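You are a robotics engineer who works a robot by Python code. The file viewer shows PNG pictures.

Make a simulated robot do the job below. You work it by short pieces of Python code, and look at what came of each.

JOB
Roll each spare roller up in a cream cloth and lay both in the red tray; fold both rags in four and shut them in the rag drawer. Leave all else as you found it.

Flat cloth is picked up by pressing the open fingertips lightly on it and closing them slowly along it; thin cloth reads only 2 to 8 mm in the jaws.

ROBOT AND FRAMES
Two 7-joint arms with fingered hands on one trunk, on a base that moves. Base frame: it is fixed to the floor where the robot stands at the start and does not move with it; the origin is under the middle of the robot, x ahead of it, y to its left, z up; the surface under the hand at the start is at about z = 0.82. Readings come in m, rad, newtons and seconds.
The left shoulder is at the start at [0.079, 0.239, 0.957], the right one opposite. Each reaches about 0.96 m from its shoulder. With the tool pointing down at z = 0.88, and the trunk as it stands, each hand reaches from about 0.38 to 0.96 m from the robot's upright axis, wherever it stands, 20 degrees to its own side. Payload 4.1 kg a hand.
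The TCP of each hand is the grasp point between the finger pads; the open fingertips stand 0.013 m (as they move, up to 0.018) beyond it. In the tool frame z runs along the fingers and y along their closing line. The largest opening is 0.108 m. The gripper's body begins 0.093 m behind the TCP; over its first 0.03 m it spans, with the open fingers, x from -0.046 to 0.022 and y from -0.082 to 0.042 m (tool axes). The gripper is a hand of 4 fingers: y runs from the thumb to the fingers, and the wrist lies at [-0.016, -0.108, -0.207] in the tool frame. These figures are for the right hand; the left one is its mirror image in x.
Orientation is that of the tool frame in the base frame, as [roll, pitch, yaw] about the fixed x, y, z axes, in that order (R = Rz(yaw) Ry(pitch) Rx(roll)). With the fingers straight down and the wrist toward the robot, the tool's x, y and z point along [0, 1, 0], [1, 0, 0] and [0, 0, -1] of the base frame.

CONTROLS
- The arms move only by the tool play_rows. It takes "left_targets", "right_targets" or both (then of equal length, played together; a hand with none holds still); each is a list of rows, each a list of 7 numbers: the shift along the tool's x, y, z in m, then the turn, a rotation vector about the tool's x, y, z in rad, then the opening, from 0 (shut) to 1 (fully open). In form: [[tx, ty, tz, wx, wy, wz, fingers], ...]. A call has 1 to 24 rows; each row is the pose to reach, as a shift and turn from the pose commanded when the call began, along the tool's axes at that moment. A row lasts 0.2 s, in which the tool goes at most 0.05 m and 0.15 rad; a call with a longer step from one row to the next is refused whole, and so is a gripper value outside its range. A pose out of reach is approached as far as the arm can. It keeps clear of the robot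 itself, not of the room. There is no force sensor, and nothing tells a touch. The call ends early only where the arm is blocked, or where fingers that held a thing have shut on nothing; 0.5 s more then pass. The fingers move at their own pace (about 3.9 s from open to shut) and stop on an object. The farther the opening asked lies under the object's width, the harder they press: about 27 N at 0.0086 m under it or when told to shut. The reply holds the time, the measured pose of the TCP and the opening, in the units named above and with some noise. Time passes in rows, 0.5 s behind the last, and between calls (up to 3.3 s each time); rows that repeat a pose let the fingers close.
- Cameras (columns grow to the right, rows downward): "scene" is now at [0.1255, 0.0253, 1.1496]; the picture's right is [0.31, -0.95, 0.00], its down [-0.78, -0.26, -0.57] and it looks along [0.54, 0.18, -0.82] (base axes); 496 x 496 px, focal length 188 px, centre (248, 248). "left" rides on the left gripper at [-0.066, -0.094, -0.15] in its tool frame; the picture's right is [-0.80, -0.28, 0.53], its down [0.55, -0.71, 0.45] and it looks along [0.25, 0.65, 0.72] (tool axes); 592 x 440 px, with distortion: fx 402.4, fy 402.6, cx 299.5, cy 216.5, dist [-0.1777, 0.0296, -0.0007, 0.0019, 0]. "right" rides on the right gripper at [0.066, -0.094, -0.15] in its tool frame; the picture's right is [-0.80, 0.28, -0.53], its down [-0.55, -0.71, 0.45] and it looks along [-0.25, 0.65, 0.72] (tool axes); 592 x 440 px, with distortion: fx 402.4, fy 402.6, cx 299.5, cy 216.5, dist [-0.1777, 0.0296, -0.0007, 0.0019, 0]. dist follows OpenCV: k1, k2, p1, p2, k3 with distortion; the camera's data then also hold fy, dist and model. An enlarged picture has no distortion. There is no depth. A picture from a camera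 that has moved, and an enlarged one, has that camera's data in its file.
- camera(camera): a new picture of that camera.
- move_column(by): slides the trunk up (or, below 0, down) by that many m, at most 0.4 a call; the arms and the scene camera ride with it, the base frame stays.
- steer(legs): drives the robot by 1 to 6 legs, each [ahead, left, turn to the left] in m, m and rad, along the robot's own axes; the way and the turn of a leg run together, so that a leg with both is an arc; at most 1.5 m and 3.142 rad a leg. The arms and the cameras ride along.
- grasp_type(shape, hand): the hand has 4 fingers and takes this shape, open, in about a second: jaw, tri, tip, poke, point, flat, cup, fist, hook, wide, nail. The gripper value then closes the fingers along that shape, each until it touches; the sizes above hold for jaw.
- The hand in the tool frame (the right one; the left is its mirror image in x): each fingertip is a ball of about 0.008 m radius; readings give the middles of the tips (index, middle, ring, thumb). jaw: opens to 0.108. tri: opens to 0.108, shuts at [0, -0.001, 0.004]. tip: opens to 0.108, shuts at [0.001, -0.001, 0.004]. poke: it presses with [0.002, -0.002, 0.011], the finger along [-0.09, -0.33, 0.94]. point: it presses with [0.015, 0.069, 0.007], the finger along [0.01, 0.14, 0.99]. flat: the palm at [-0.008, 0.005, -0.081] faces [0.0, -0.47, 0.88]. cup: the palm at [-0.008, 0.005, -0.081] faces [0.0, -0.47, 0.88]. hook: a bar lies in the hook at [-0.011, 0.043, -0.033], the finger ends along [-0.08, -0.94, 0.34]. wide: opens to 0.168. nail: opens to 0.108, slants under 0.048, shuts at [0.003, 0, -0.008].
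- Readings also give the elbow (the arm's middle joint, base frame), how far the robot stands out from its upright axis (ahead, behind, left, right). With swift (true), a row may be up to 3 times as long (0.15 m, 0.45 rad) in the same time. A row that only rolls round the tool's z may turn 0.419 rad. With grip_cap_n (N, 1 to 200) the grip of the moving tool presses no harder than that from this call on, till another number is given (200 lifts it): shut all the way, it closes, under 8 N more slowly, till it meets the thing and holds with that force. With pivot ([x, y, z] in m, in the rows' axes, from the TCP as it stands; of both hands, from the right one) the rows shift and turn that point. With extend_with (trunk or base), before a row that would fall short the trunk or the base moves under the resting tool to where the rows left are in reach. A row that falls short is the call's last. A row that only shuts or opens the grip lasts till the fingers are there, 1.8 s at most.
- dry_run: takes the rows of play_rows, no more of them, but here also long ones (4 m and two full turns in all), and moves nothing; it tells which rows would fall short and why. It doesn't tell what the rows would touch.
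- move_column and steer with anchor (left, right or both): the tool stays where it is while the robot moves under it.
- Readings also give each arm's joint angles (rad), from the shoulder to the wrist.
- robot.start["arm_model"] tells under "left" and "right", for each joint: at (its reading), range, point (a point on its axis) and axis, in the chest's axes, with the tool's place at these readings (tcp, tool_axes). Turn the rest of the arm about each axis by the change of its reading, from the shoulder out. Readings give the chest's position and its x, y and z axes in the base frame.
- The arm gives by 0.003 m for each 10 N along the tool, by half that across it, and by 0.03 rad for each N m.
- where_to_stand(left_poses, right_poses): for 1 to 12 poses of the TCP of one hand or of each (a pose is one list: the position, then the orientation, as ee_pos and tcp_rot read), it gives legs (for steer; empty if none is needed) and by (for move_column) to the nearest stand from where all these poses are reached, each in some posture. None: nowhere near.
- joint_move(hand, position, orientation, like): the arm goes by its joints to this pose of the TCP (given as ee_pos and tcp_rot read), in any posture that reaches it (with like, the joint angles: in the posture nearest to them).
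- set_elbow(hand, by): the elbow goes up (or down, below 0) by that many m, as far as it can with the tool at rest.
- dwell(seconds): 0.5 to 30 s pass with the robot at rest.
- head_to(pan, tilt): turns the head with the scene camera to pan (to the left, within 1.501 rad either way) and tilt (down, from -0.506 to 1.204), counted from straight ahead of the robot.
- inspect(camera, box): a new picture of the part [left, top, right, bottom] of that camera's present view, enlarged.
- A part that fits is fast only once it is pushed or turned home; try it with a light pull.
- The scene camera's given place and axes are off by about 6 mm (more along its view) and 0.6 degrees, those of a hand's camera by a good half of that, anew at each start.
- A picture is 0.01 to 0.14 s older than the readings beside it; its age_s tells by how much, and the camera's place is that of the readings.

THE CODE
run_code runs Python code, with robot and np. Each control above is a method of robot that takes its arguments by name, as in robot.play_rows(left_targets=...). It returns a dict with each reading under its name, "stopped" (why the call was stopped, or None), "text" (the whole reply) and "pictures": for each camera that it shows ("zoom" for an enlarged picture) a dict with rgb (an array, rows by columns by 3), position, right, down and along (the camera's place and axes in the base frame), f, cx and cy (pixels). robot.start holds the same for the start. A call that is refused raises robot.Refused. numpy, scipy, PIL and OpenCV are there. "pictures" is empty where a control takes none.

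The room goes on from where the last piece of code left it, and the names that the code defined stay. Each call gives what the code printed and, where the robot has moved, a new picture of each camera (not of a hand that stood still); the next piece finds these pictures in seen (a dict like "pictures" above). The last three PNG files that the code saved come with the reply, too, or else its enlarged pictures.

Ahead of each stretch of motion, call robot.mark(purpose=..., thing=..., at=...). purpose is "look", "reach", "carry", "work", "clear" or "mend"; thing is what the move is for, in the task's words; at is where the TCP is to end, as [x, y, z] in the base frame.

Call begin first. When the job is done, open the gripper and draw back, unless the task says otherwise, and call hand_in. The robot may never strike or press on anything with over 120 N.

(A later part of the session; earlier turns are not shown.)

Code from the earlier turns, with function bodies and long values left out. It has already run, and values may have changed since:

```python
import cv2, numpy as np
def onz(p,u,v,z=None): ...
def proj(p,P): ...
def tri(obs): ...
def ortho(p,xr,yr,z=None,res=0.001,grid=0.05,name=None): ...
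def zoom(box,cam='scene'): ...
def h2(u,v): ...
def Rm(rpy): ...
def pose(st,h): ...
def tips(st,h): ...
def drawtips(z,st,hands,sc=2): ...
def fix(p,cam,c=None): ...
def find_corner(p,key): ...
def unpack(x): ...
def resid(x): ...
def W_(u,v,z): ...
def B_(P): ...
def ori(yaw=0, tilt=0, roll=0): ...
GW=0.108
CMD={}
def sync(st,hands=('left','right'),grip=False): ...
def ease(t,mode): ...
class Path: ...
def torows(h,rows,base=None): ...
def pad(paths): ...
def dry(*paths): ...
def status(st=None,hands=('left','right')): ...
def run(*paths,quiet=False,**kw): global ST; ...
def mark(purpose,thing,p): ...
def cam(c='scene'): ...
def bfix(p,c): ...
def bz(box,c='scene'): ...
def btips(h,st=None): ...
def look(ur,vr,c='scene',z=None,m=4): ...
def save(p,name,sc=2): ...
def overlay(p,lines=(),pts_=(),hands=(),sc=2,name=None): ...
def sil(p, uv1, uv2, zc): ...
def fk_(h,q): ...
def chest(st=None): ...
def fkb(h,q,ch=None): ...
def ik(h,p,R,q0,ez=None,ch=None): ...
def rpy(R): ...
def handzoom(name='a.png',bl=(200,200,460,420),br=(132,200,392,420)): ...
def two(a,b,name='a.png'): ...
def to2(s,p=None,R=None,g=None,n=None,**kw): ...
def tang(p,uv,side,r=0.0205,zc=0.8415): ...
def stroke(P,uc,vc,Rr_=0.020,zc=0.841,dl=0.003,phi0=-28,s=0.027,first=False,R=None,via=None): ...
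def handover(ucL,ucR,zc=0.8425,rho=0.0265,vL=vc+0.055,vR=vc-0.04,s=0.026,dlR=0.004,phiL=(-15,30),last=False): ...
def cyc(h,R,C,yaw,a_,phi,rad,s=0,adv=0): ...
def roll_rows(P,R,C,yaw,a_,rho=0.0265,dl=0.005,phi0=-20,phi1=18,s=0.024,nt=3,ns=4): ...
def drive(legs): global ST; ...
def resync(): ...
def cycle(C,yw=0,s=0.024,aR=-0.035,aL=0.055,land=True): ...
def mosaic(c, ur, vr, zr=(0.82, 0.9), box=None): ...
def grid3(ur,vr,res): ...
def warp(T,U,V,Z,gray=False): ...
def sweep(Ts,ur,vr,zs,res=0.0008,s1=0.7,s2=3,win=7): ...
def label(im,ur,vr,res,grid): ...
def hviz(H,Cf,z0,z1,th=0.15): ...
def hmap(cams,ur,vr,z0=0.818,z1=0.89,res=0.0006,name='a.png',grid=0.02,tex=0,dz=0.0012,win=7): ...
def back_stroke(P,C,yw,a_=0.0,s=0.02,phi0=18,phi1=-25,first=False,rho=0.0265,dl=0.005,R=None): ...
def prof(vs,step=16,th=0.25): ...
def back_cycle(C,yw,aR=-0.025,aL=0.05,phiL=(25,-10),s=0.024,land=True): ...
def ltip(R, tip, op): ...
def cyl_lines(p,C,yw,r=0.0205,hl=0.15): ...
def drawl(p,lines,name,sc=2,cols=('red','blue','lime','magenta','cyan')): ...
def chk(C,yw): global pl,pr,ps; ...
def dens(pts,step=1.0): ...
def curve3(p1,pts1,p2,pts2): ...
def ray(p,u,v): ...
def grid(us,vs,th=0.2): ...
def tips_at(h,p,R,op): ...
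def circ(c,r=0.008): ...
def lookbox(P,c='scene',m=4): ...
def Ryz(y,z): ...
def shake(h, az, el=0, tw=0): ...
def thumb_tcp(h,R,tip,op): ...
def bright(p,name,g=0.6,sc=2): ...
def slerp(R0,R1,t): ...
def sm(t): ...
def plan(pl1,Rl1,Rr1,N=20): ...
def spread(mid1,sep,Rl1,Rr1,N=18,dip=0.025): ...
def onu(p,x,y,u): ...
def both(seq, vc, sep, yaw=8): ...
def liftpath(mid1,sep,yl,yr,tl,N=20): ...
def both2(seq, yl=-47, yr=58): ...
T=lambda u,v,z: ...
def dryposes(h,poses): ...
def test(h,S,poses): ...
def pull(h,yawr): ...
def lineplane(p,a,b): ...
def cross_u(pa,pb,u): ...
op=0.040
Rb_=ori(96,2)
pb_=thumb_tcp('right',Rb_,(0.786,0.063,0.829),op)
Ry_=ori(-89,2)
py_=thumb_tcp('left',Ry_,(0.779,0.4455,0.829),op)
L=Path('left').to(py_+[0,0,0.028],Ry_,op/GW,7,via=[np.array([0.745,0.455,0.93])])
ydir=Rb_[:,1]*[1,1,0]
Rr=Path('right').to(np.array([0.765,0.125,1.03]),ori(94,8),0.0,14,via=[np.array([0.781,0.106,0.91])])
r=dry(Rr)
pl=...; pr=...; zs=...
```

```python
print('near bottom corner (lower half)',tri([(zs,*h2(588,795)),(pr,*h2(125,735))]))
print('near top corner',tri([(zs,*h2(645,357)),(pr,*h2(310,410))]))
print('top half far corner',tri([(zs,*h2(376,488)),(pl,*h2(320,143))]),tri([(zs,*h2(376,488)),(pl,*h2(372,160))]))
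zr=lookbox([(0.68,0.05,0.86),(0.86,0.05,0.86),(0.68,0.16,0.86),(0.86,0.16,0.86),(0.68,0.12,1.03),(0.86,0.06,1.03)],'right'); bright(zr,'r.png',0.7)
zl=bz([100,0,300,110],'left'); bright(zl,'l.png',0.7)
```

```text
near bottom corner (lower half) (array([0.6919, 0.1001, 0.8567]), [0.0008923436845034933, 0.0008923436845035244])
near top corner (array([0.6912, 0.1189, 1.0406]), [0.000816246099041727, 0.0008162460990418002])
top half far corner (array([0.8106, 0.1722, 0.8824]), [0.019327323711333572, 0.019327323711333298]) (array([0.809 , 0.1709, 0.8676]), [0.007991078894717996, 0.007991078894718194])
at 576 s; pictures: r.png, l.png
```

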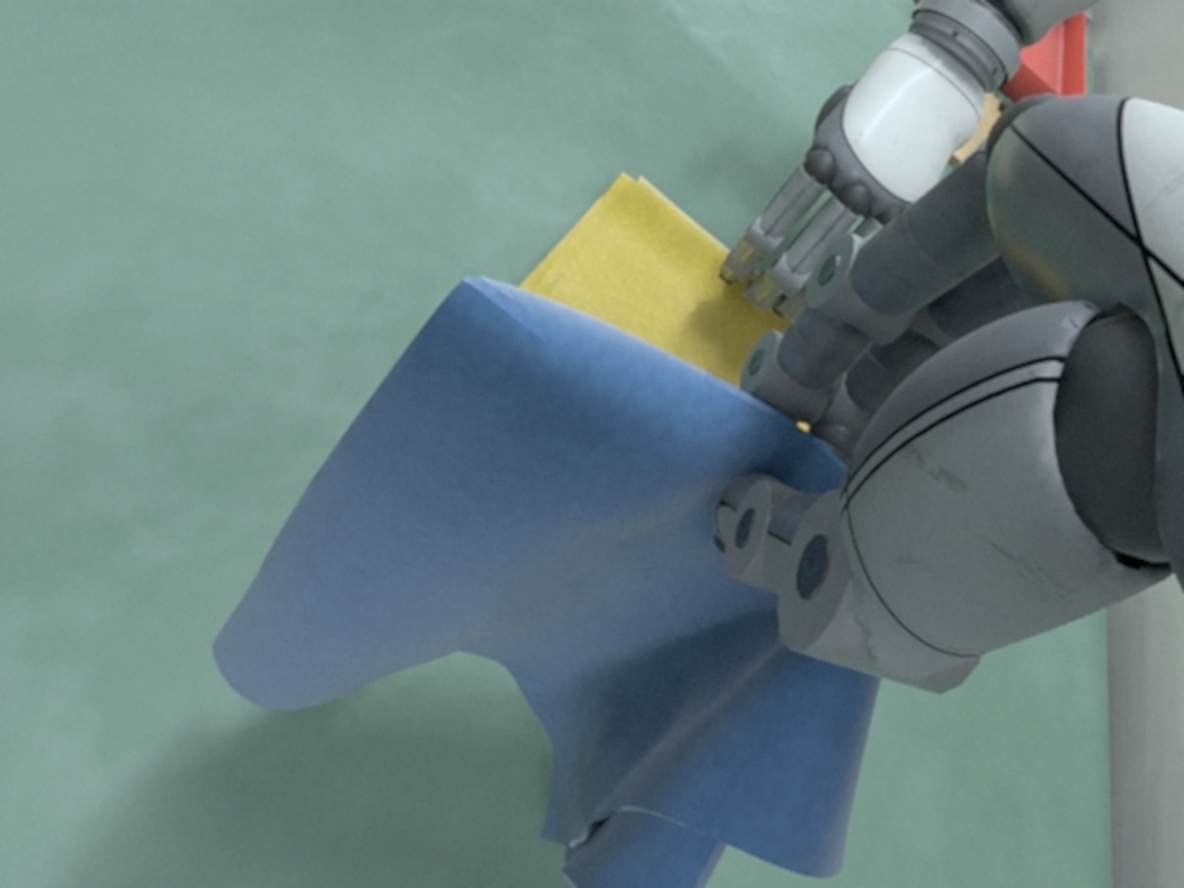

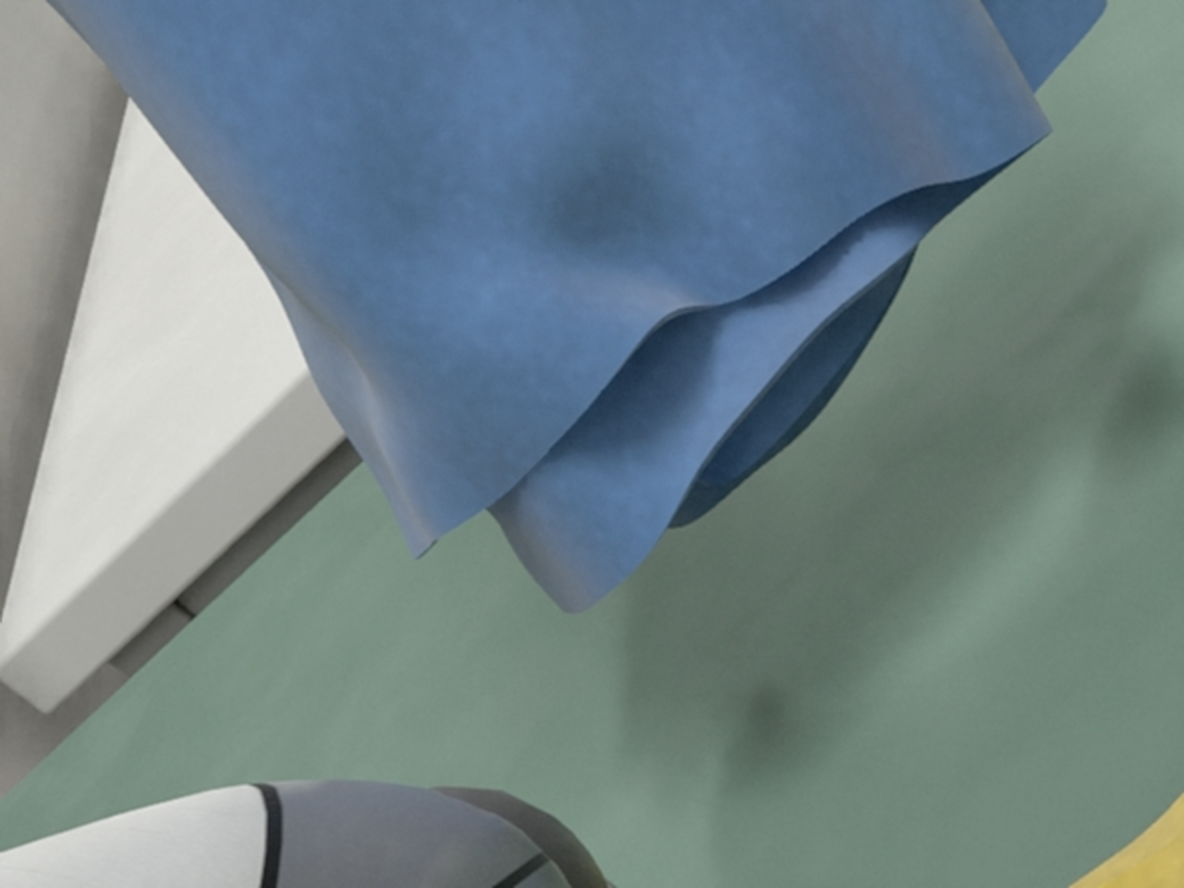

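```python
op=0.038
py_=thumb_tcp('left',Ry_,(0.779,0.4465,0.829),op); py_[2]=0.8292
ydir=Ry_[:,1]*[1,1,0]
L=Path('left').to(py_,Ry_,op/GW,4)
L.to(py_+ydir*0.0155+[0,0,0.001],Ry_,0.0,12,e='lin').hold(2)
mark('reach','yellow rag',py_); run(L,grip_cap_n=20)
pl=cam('left'); bright(pl,'l.png',0.7); print(btips('left'))
zs=lookbox([(0.88,0.48,0.82),(0.88,0.24,0.82),(0.68,0.48,0.82),(0.68,0.24,0.82)],'scene'); save(zs,'z.png',2)
```

```text
NOTE: ["left joints allow a turn about the tool's z of: [0.0, -3.491]"]
t 580.1 chest z 1.2986
left at [0.7811 0.4033 0.8341] err mm [ 3.3 -0.8  3.9] rot [-0.002 -0.005 -0.003] w 0.0122 q [1.208, 0.581, -2.082, 0.588, -0.035, 1.012, 1.138] elbow [0.49 0.56 1.2 ]
[[0.7743 0.3923 0.8315]
 [0.7915 0.3911 0.8322]
 [0.8085 0.3933 0.8334]
 [0.7788 0.41   0.8348]]
at 580 s; pictures: scene, left, l.png, z.png
```

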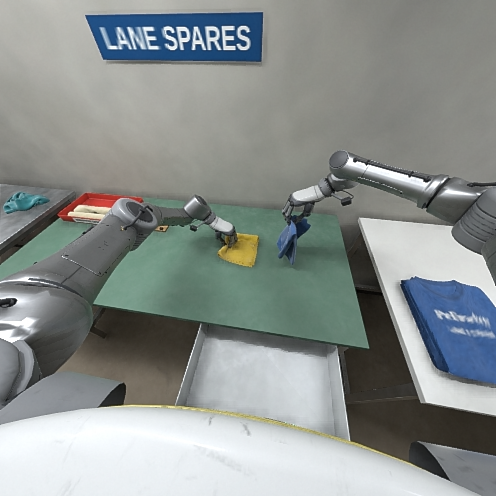

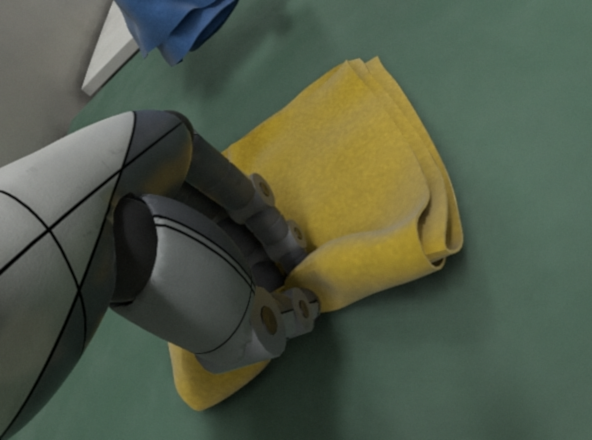

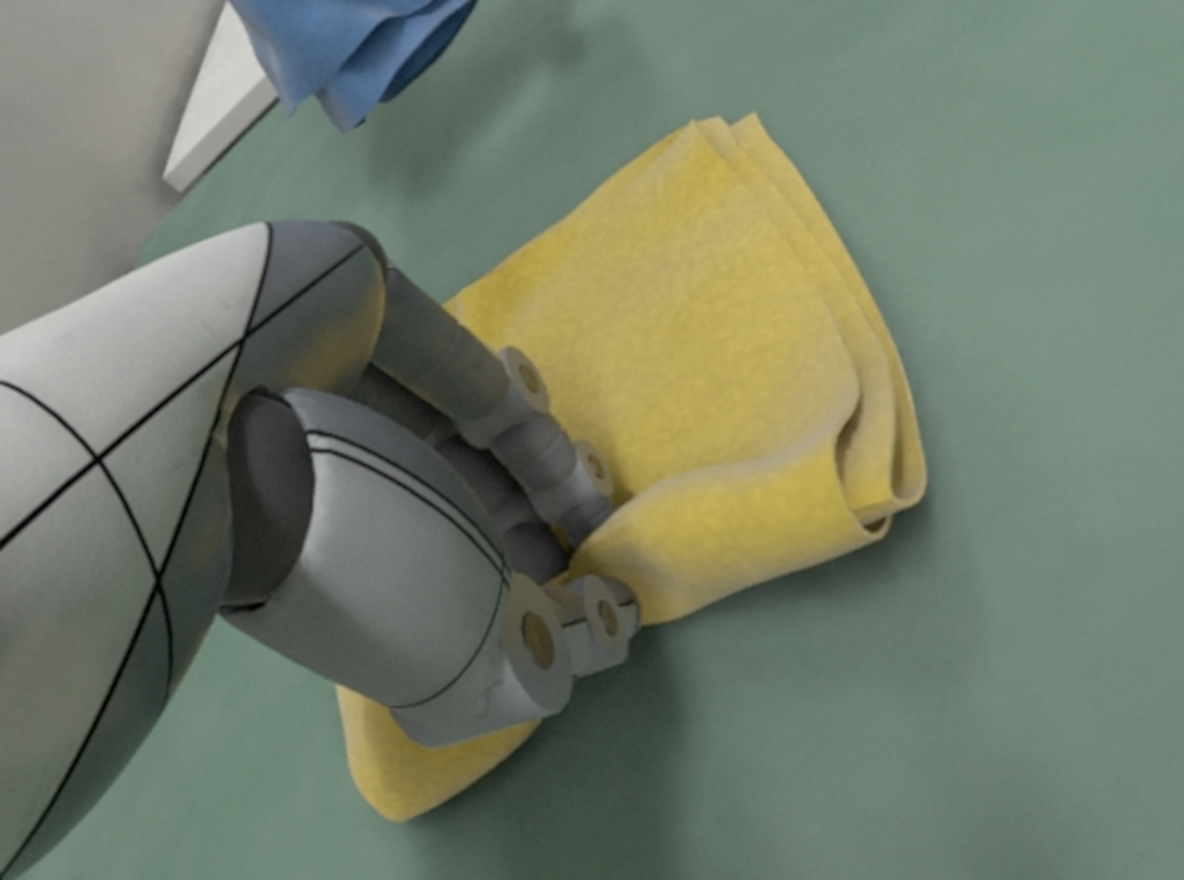

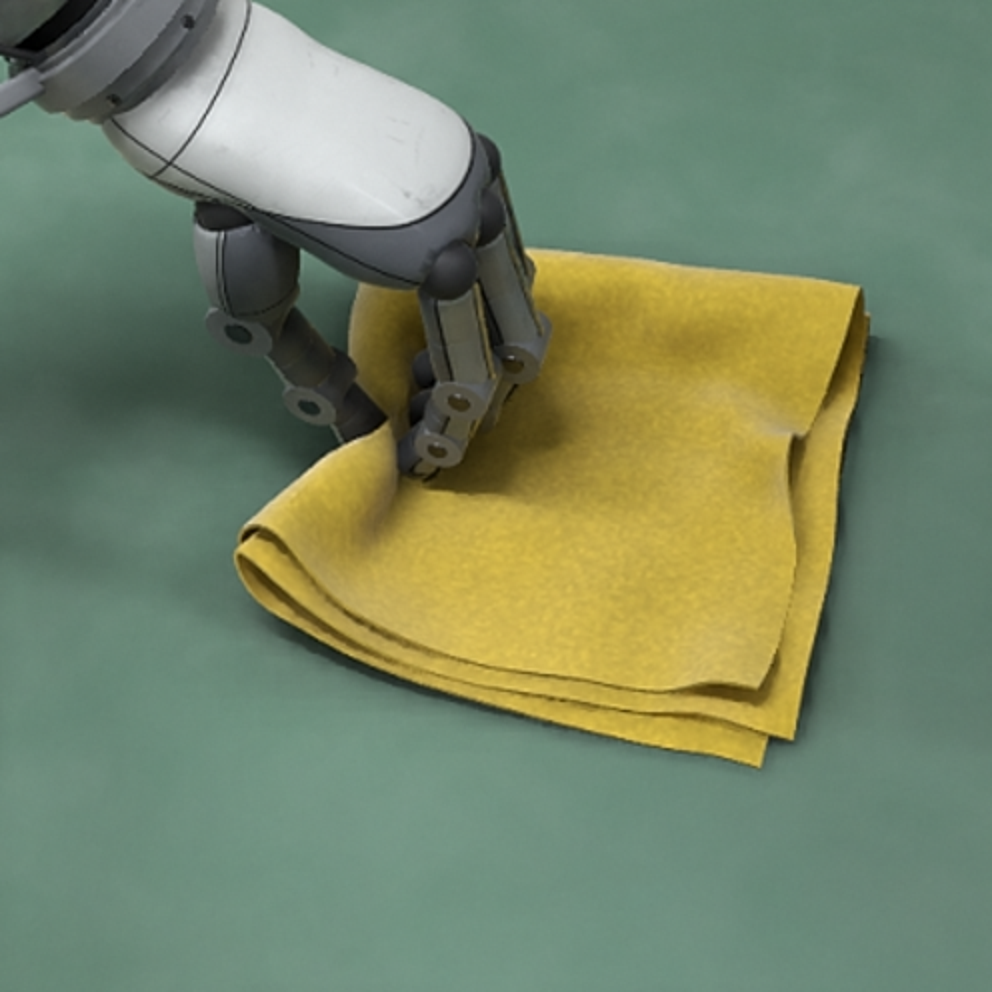

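```python
L=Path('left').to(np.array([0.745,0.385,1.035]),ori(-89,8),0.0,14,via=[np.array([0.777,0.40,0.91])])
r=dry(L)
if r['text'].startswith('every'):
    mark('carry','yellow rag',(0.30,0.34,0.70)); run(L)
    pr=cam('right'); bright(pr,'r.png',0.7); print(btips('left'))
    pl=cam('left'); bright(pl,'l.png',0.7)
    zs=lookbox([(0.86,0.48,0.82),(0.86,0.02,0.82),(0.66,0.48,0.82),(0.66,0.02,0.82),(0.77,0.12,1.07),(0.77,0.42,1.07)],'scene'); save(zs,'z.png',2)
```

```text
14 rows; every row is in reach
left fingertips at the last pose, as now bent (base frame): [[0.76, 0.328, 1.034], [0.777, 0.326, 1.034], [0.794, 0.327, 1.036], [0.766, 0.345, 1.034]]
NOTE: ["left joints allow a turn about the tool's z of: [4.887, -4.189]"]
t 583.4 chest z 1.2971
left at [0.7453 0.3847 1.0353] err mm [ 0.3 -0.3  0.3] rot [-0.002  0.005  0.001] w 0.0071 q [1.536, 0.958, -2.025, 1.229, -0.133, 0.897, 1.356] elbow [0.47 0.64 1.36]
[[0.7366 0.3732 1.0326]
 [0.7559 0.3724 1.0331]
 [0.7728 0.3775 1.0354]
 [0.7437 0.3901 1.0342]]
at 585 s; pictures: scene, left, r.png, l.png, z.png
```

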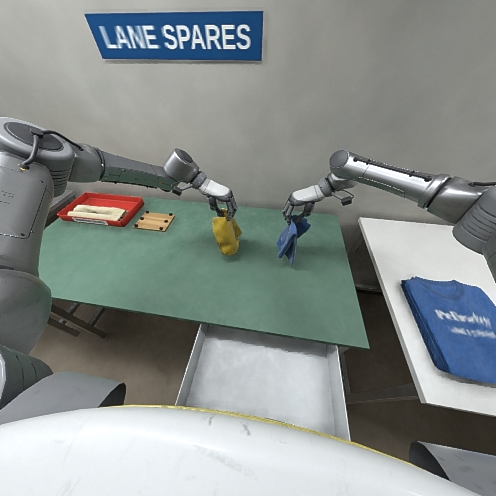

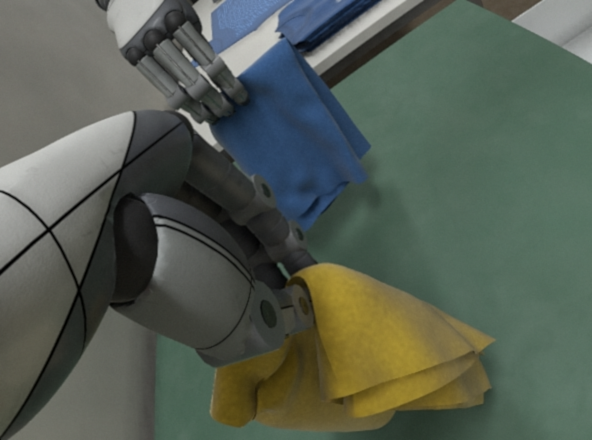

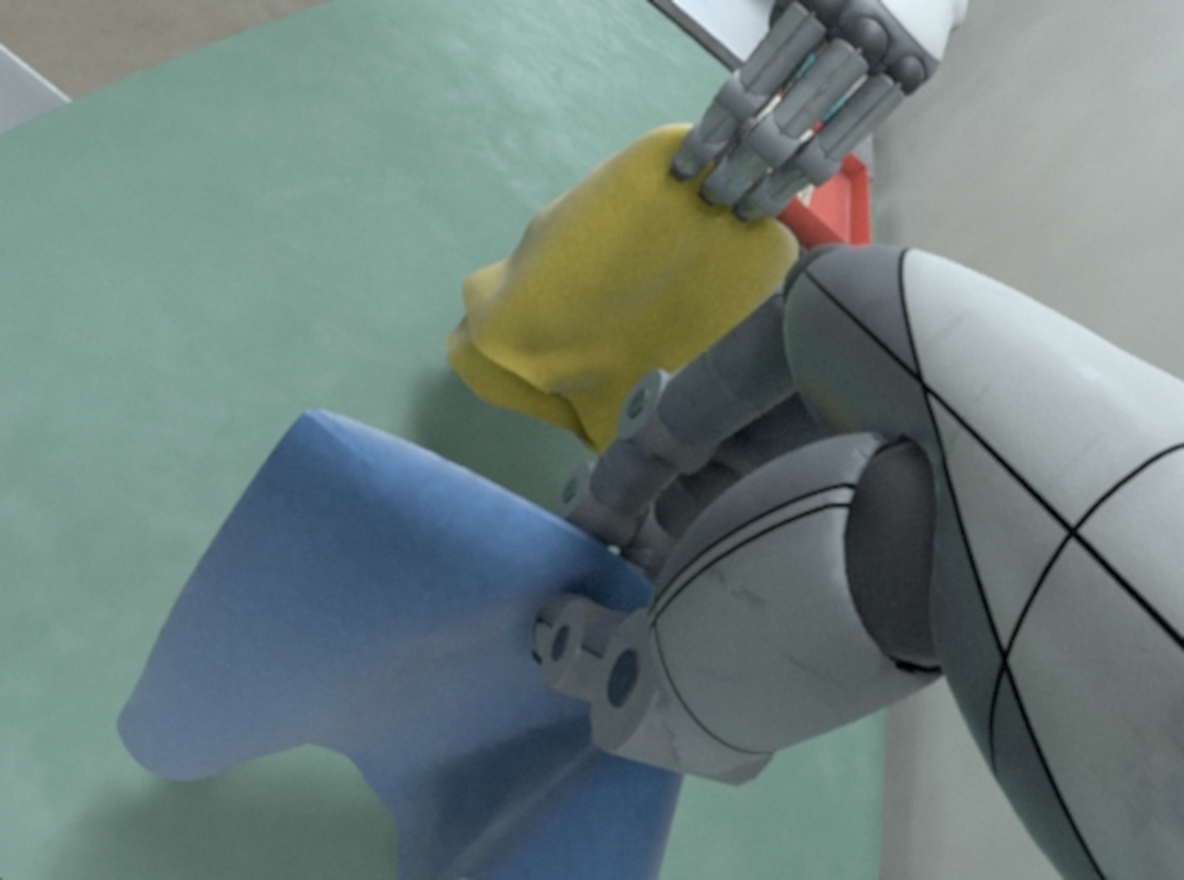

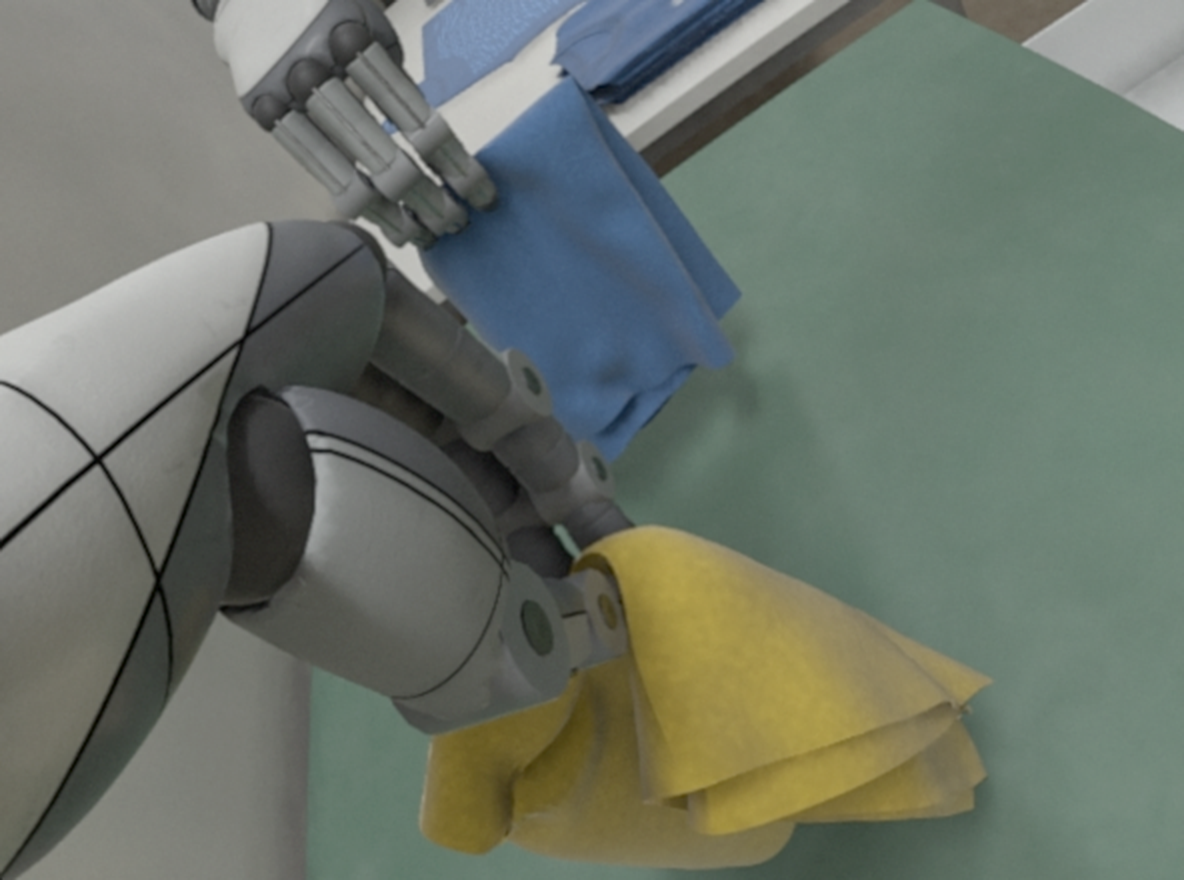

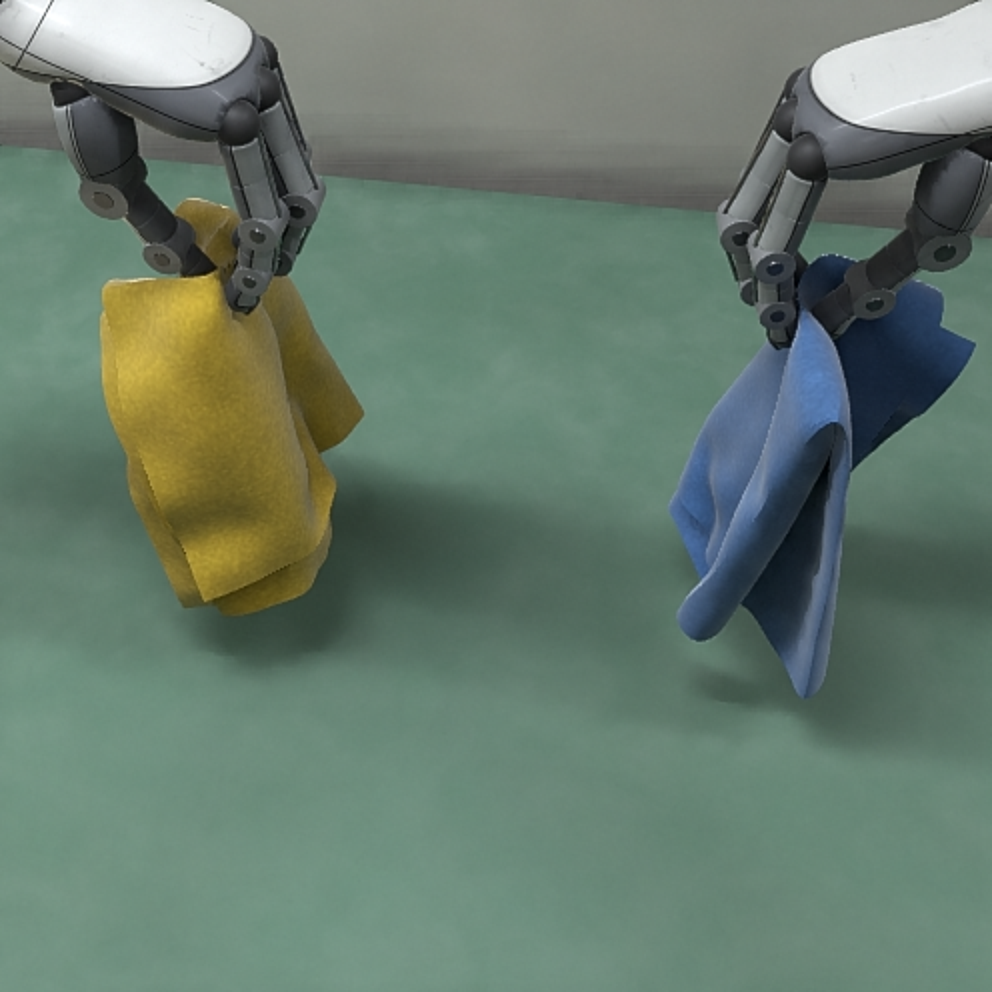

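```python
print('Y near wing top',tri([(zs,*h2(105,284)),(pl,*h2(645,802))]))
print('Y near top-half corner',tri([(zs,*h2(203,600)),(pl,*h2(990,680))]),tri([(zs,*h2(203,600)),(pl,*h2(955,705))]))
print('Y near low corner',tri([(zs,*h2(184,606)),(pl,*h2(973,808))]))
print('Y far wing top',tri([(zs,*h2(186,203)),(pl,*h2(440,842))]))
print('Y lower far',tri([(zs,*h2(363,412)),(pl,*h2(770,860))]))
print('B far wing top',tri([(zs,*h2(940,295)),(zr,*h2(820,876))]))
print('B top-half near corner',tri([(zs,*h2(700,636)),(pl,*h2(732,360))]))
print('B lower near corner',tri([(zs,*h2(808,696)),(pl,*h2(741,295))]))
zl=lookbox([(0.68,0.48,1.04),(0.84,0.48,1.04),(0.68,0.35,0.85),(0.84,0.35,0.85),(0.68,0.45,0.85)],'left'); bright(zl,'l.png',0.7)
zy=lookbox([(0.66,0.48,1.06),(0.84,0.48,1.06),(0.66,0.32,0.85),(0.84,0.32,0.85)],'scene'); bright(zy,'z.png',0.8)
```

```text
Y near wing top (array([0.7462, 0.4355, 1.0282]), [0.0025165998942977257, 0.002516599894297813])
Y near top-half corner (array([0.6817, 0.3897, 0.8906]), [0.0005605303356297621, 0.0005605303356298681]) (array([0.6941, 0.3906, 0.8795]), [0.004636371005611862, 0.004636371005611823])
Y near low corner (array([0.7119, 0.4124, 0.8445]), [0.0002068939967980449, 0.00020689399679800575])
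Y far wing top (array([0.8113, 0.4176, 1.0218]), [0.0012518124429563534, 0.0012518124429565095])
Y lower far (array([0.8185, 0.3682, 0.8544]), [0.038091230893668684, 0.03809123089366864])
B far wing top (array([0.8047, 0.0689, 1.0195]), [0.0009275360750921663, 0.000927536075091961])
B top-half near corner (array([0.7125, 0.1528, 0.8691]), [0.0009181142062245725, 0.0009181142062243795])
B lower near corner (array([0.6892, 0.0998, 0.8627]), [0.0008823532660233442, 0.0008823532660233723])
at 587 s; pictures: l.png, z.png
```

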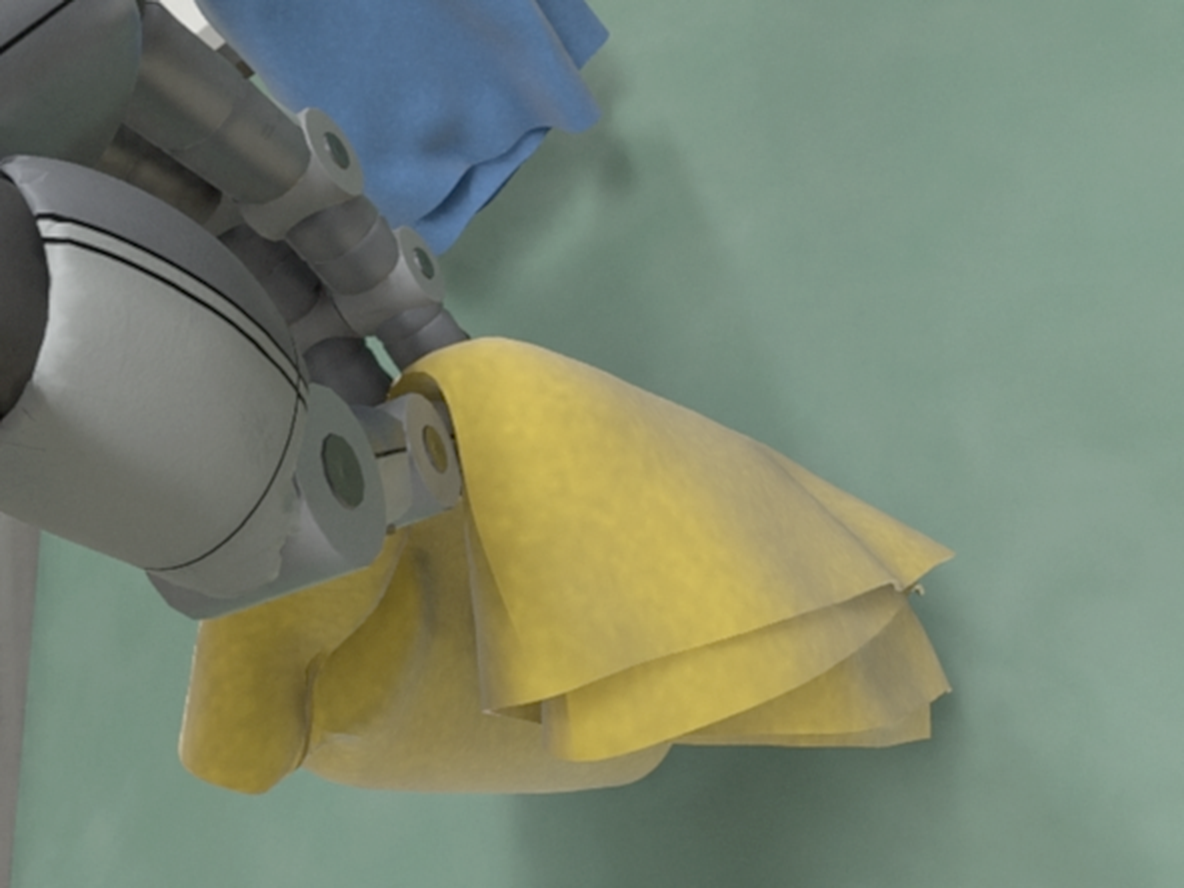

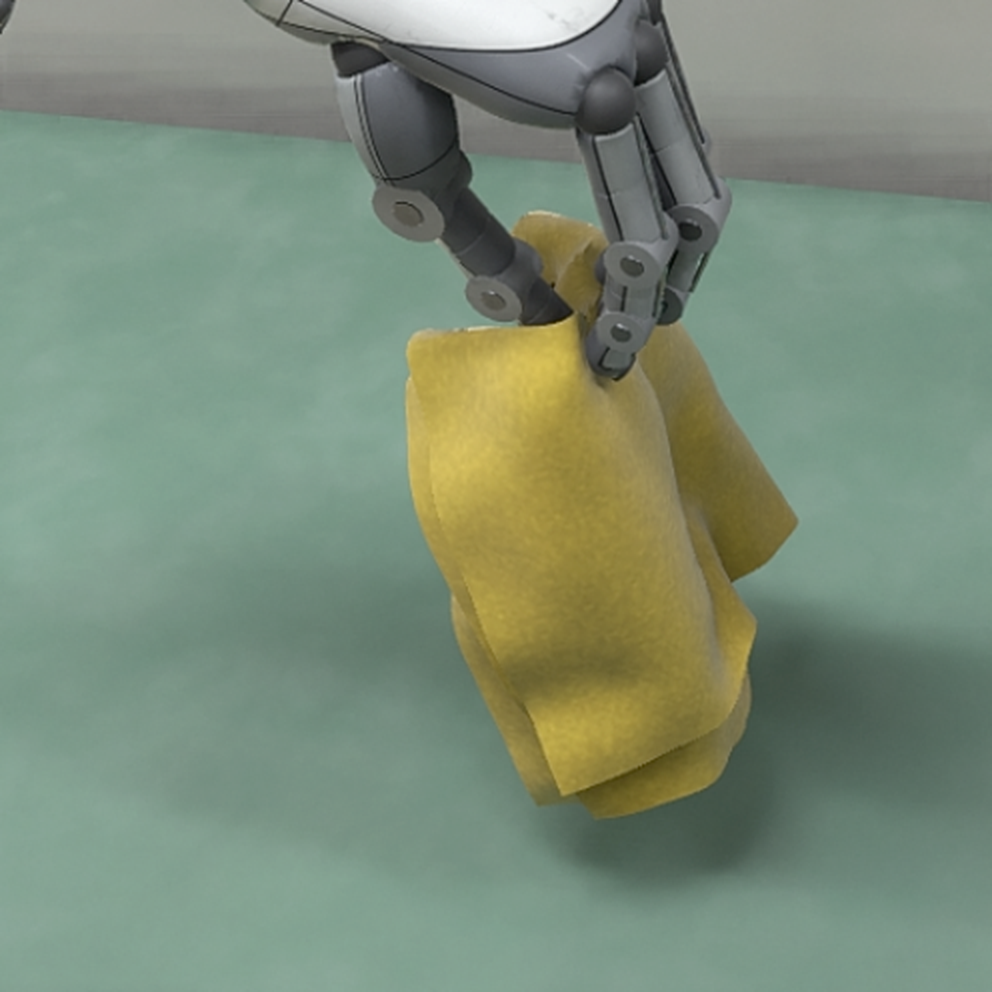

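```python
mark('carry','yellow rag and blue rag',(0.305,0.345,0.695))
drive([[-0.16,-0.015,-0.003]]); resync()
CMD['left']=(CMD['left'][0],CMD['left'][1],0.0); CMD['right']=(CMD['right'][0],CMD['right'][1],0.0)
d7=lookbox([(0.45,0.48,0.83),(0.45,-0.17,0.83),(0.1,0.48,0.66),(0.1,-0.17,0.66)],'scene')
drawl(d7,[[(0.178,0.424,0.676),(0.48,0.424,0.676)],[(0.178,-0.068,0.676),(0.48,-0.068,0.676)],[(0.1612,0.443,0.79),(0.1612,-0.087,0.79)],[(0.415,0.5,0.821),(0.415,-0.16,0.821)]],'d7.png',2)
print(CMD['left'][2],CMD['right'][2])
```

```text
None 589.5 [-0.1033  0.1834  0.    ] -0.059 [-0.0996  0.1847  1.2971]
left at [0.5827 0.3658 1.0348] err mm [-1.1 -1.6 -0.2] rot [-0.002 -0.002  0.001] w 0.0071 q [1.536, 0.96, -2.023, 1.23, -0.134, 0.892, 1.353] elbow [0.3  0.63 1.36]
right at [0.6009 0.1059 1.0302] err mm [-1.8 -1.4  0.2] rot [ 0.    -0.002  0.002] w 0.0095 q [1.36, 0.763, -1.285, 1.309, 2.208, -1.002, -1.059] elbow [ 0.33 -0.21  1.29]
0.0 0.0
at 590 s; pictures: scene, right, left, d7.png
```

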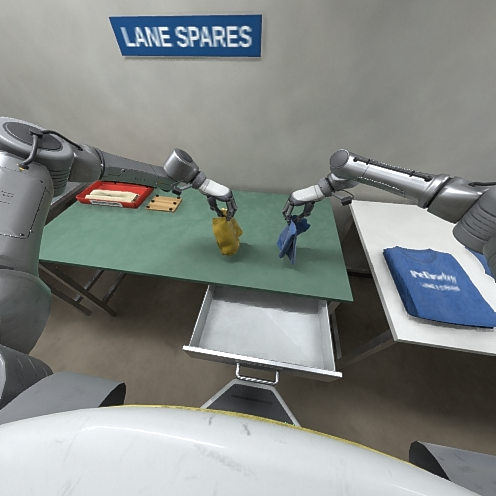

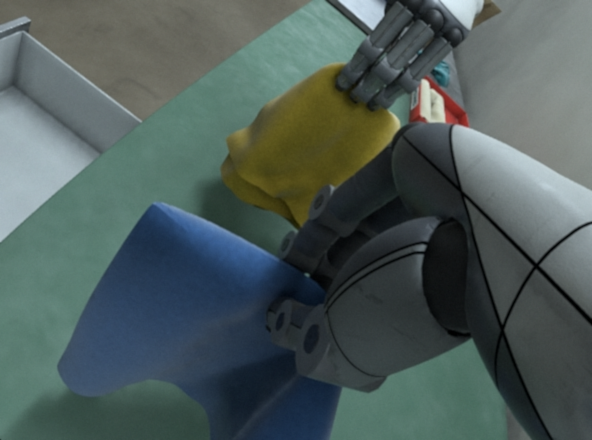

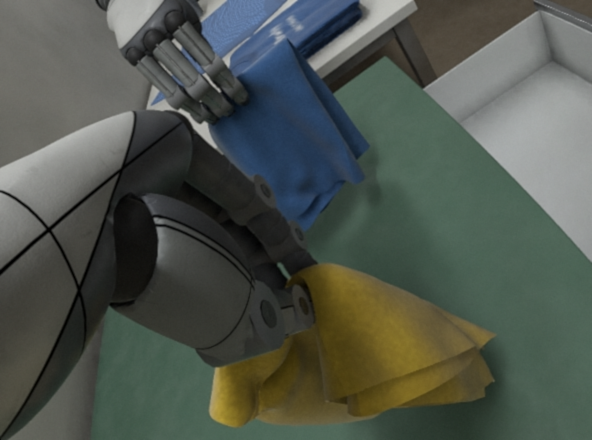

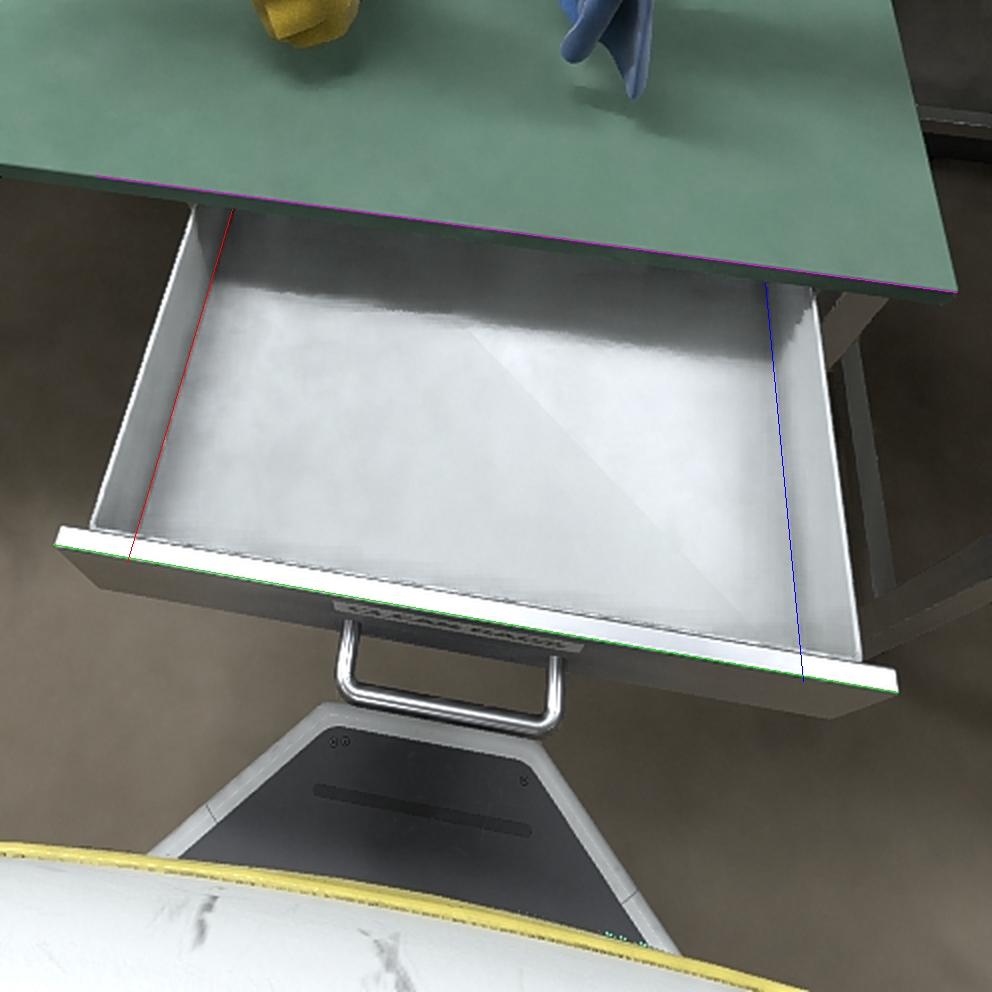

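```python
L=Path('left').to(np.array([0.303,0.065,0.89]),ori(-76,12),0.0,15,via=[np.array([0.36,0.27,1.06]),np.array([0.29,0.08,1.03])])
for p,R,g in L.rows: print(p.round(3),end=' ')
lay=[(0.078,0.874,12),(0.102,0.861,12),(0.129,0.848,12),(0.157,0.834,12),(0.185,0.819,12),(0.212,0.803,11),(0.237,0.787,10),(0.257,0.773,9)]
for v,z,tl in lay: L.add(np.array([0.303,v,z]),ori(-76,tl),0.0)
r=dry(L)
L2=Path('left'); L2.rows=list(L.rows)+[(np.array([0.303,0.345,0.695]),ori(-85,0),0.0)]; r2=dry(L2)
```

```text
[0.565 0.358 1.036] [0.543 0.347 1.038] [0.517 0.333 1.04 ] [0.488 0.315 1.042] [0.458 0.292 1.043] [0.427 0.266 1.041] [0.397 0.237 1.038] [0.37  0.205 1.031] [0.346 0.172 1.019] [0.327 0.141 1.003] [0.313 0.112 0.983] [0.305 0.09  0.958] [0.302 0.076 0.932] [0.302 0.068 0.909] [0.303 0.065 0.89 ] 23 rows; every row is in reach
left fingertips at the last pose, as now bent (base frame): [[0.312, 0.226, 0.771], [0.33, 0.228, 0.772], [0.346, 0.235, 0.774], [0.315, 0.244, 0.772]]
24 rows; every row is in reach
left fingertips at the last pose, as now bent (base frame): [[0.316, 0.315, 0.692], [0.334, 0.315, 0.692], [0.35, 0.319, 0.695], [0.321, 0.332, 0.695]]
at 593 s; pictures: scene
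```

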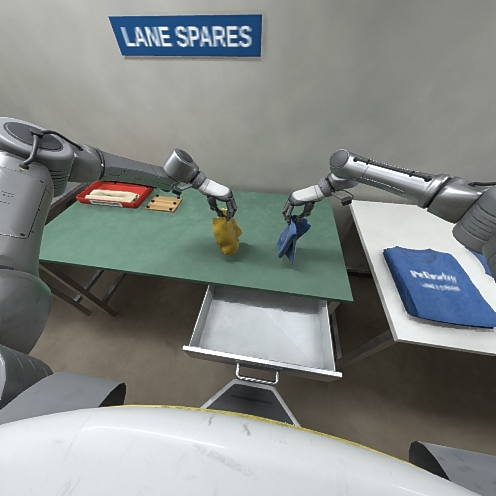

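```python
mark('carry','yellow rag',(0.303,0.345,0.695))
La=Path('left'); La.rows=L.rows[:19]; run(La)
pl=cam('left'); bright(pl,'l.png',0.7)
pr=cam('right'); bright(pr,'r.png',0.7)
zs=lookbox([(0.42,0.3,0.68),(0.42,-0.07,0.68),(0.18,0.3,0.68),(0.18,-0.07,0.68),(0.3,0.2,0.9)],'scene'); bright(zs,'z.png',0.8)
```

```text
NOTE: ["left joints allow a turn about the tool's z of: [4.189, -2.269]"]
t 597.8 chest z 1.2974
left at [0.3023 0.1579 0.8348] err mm [-0.7  0.9  0.8] rot [-0.002 -0.006  0.001] w 0.0071 q [1.175, 0.702, -2.077, 1.943, -0.562, -0.38, 1.74] elbow [0.31 0.58 1.2 ]
at 599 s; pictures: scene, left, l.png, r.png, z.png
```

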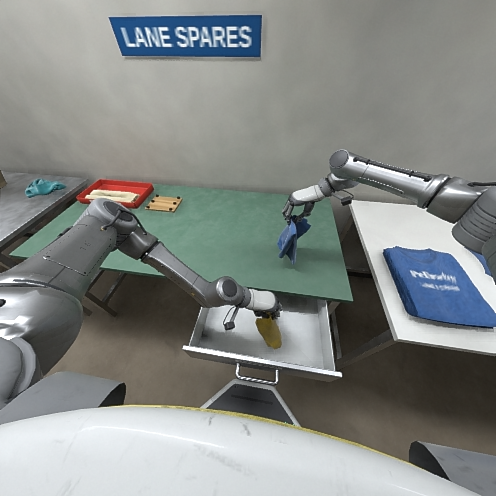

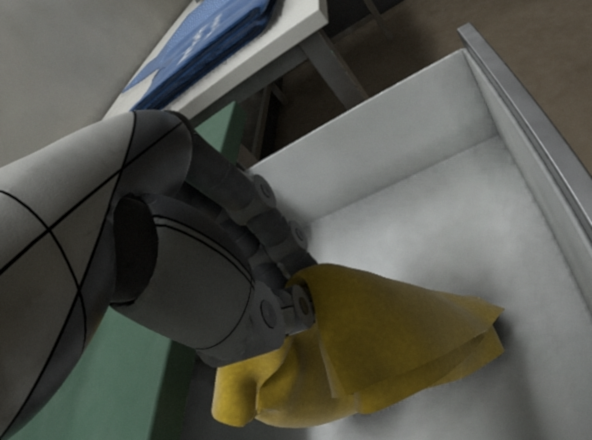

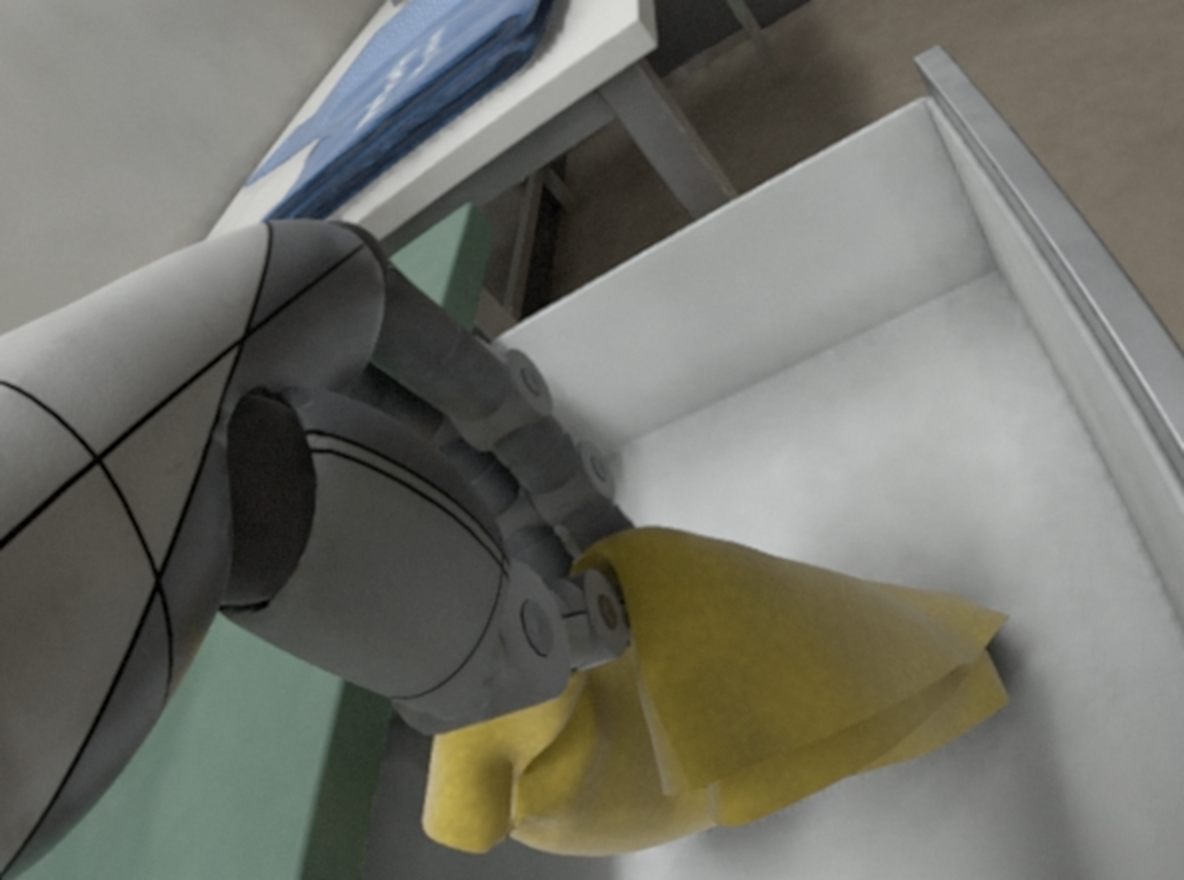

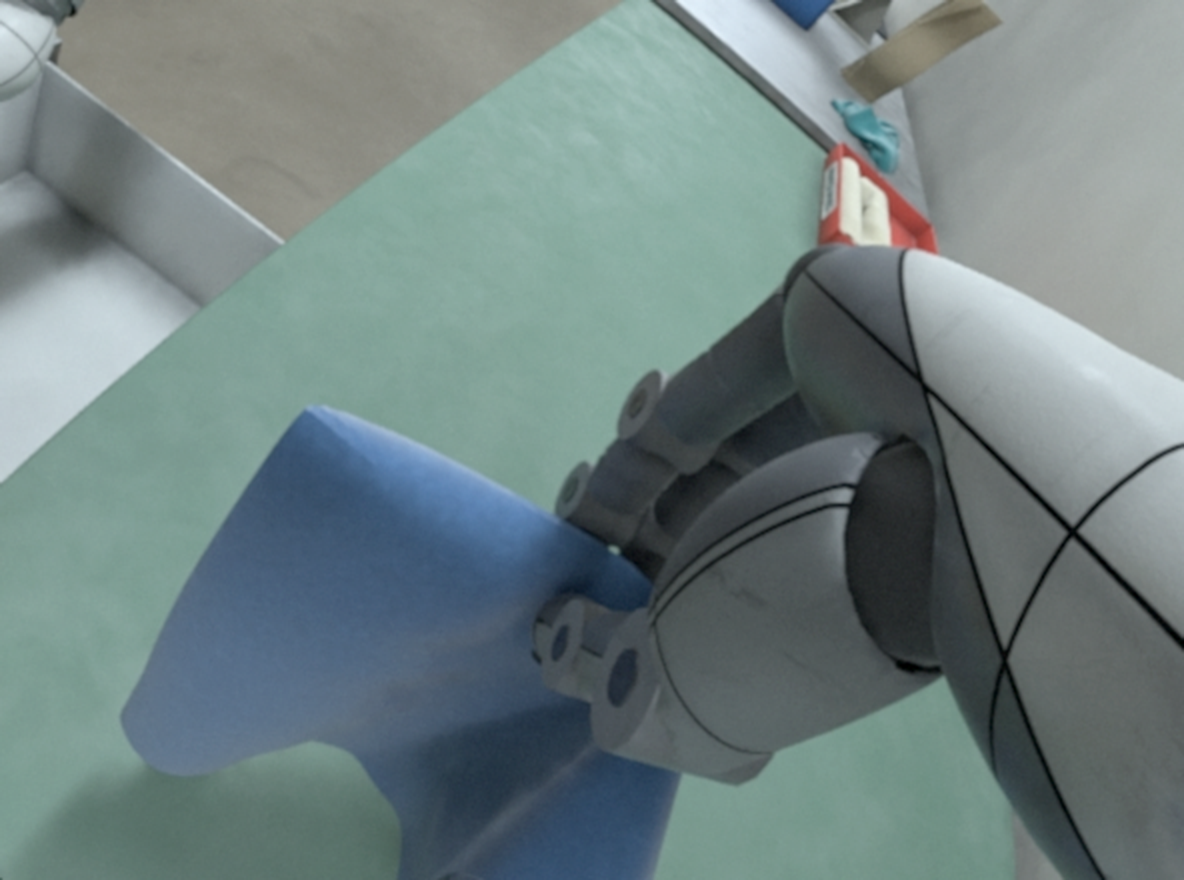

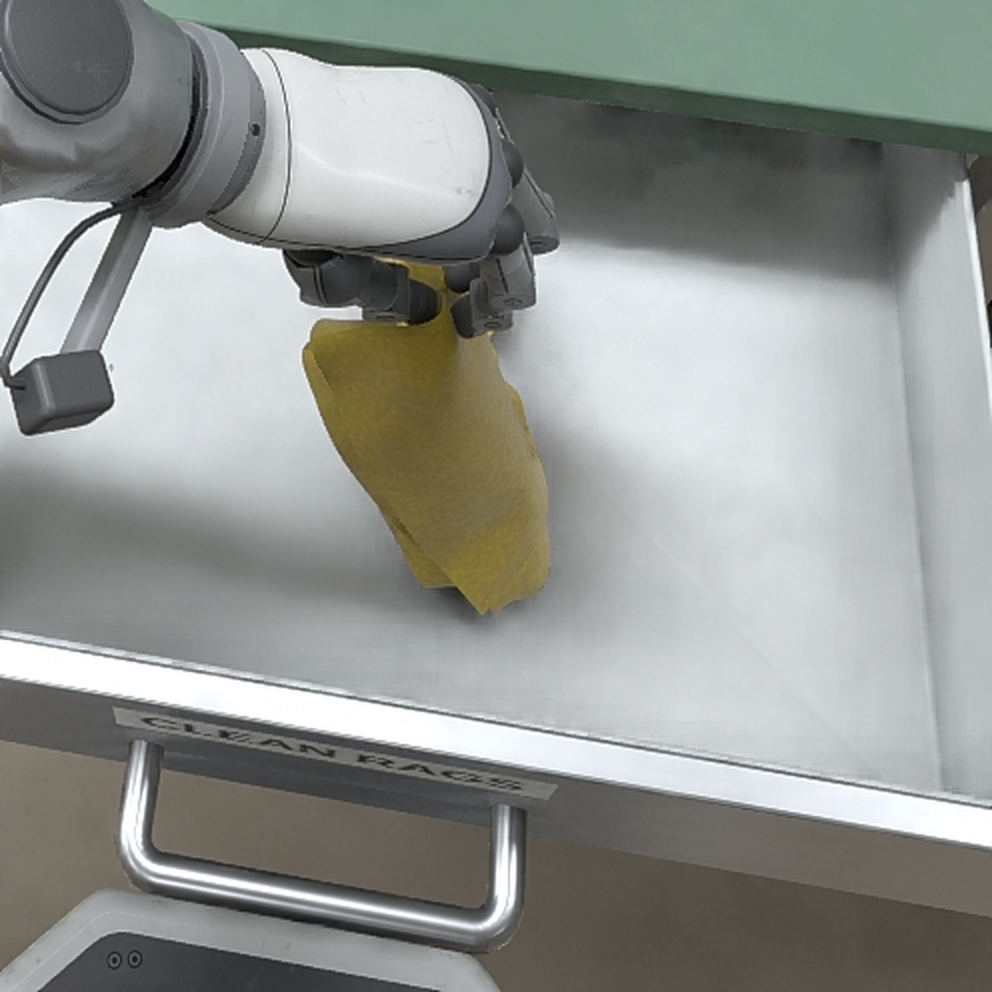

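```python
print('floor edge',cross_u(lineplane(d7,(801,640),(773,330)),lineplane(pl,(995,272),(625,444)),0.28))
print('top corner',tri([(zs,*h2(484,614)),(pl,*h2(1009,617))]))
print('lower near corner?',onz(pl,*h2(1007,702),0.677),tri([(zs,*h2(422,587)),(pl,*h2(1007,702))]),tri([(zs,*h2(500,604)),(pl,*h2(1007,702))]))
zl=bz([380,260,540,420],'left'); bright(zl,'l.png',0.55)
zs=lookbox([(0.36,0.24,0.68),(0.36,0.06,0.68),(0.21,0.24,0.68),(0.21,0.06,0.68)],'scene'); bright(zs,'z.png',0.6)
```

```text
floor edge [-0.0691  0.6763]
top corner (array([0.23  , 0.119 , 0.6936]), [0.00039922574928299666, 0.00039922574928296143])
lower near corner? [0.2404 0.1415 0.677 ] (array([0.2393, 0.1446, 0.6841]), [0.0002467443385600155, 0.0002467443385600217]) (array([0.255 , 0.1045, 0.5947]), [0.0049097507071080146, 0.004909750707108059])
at 599 s; pictures: l.png, z.png
```

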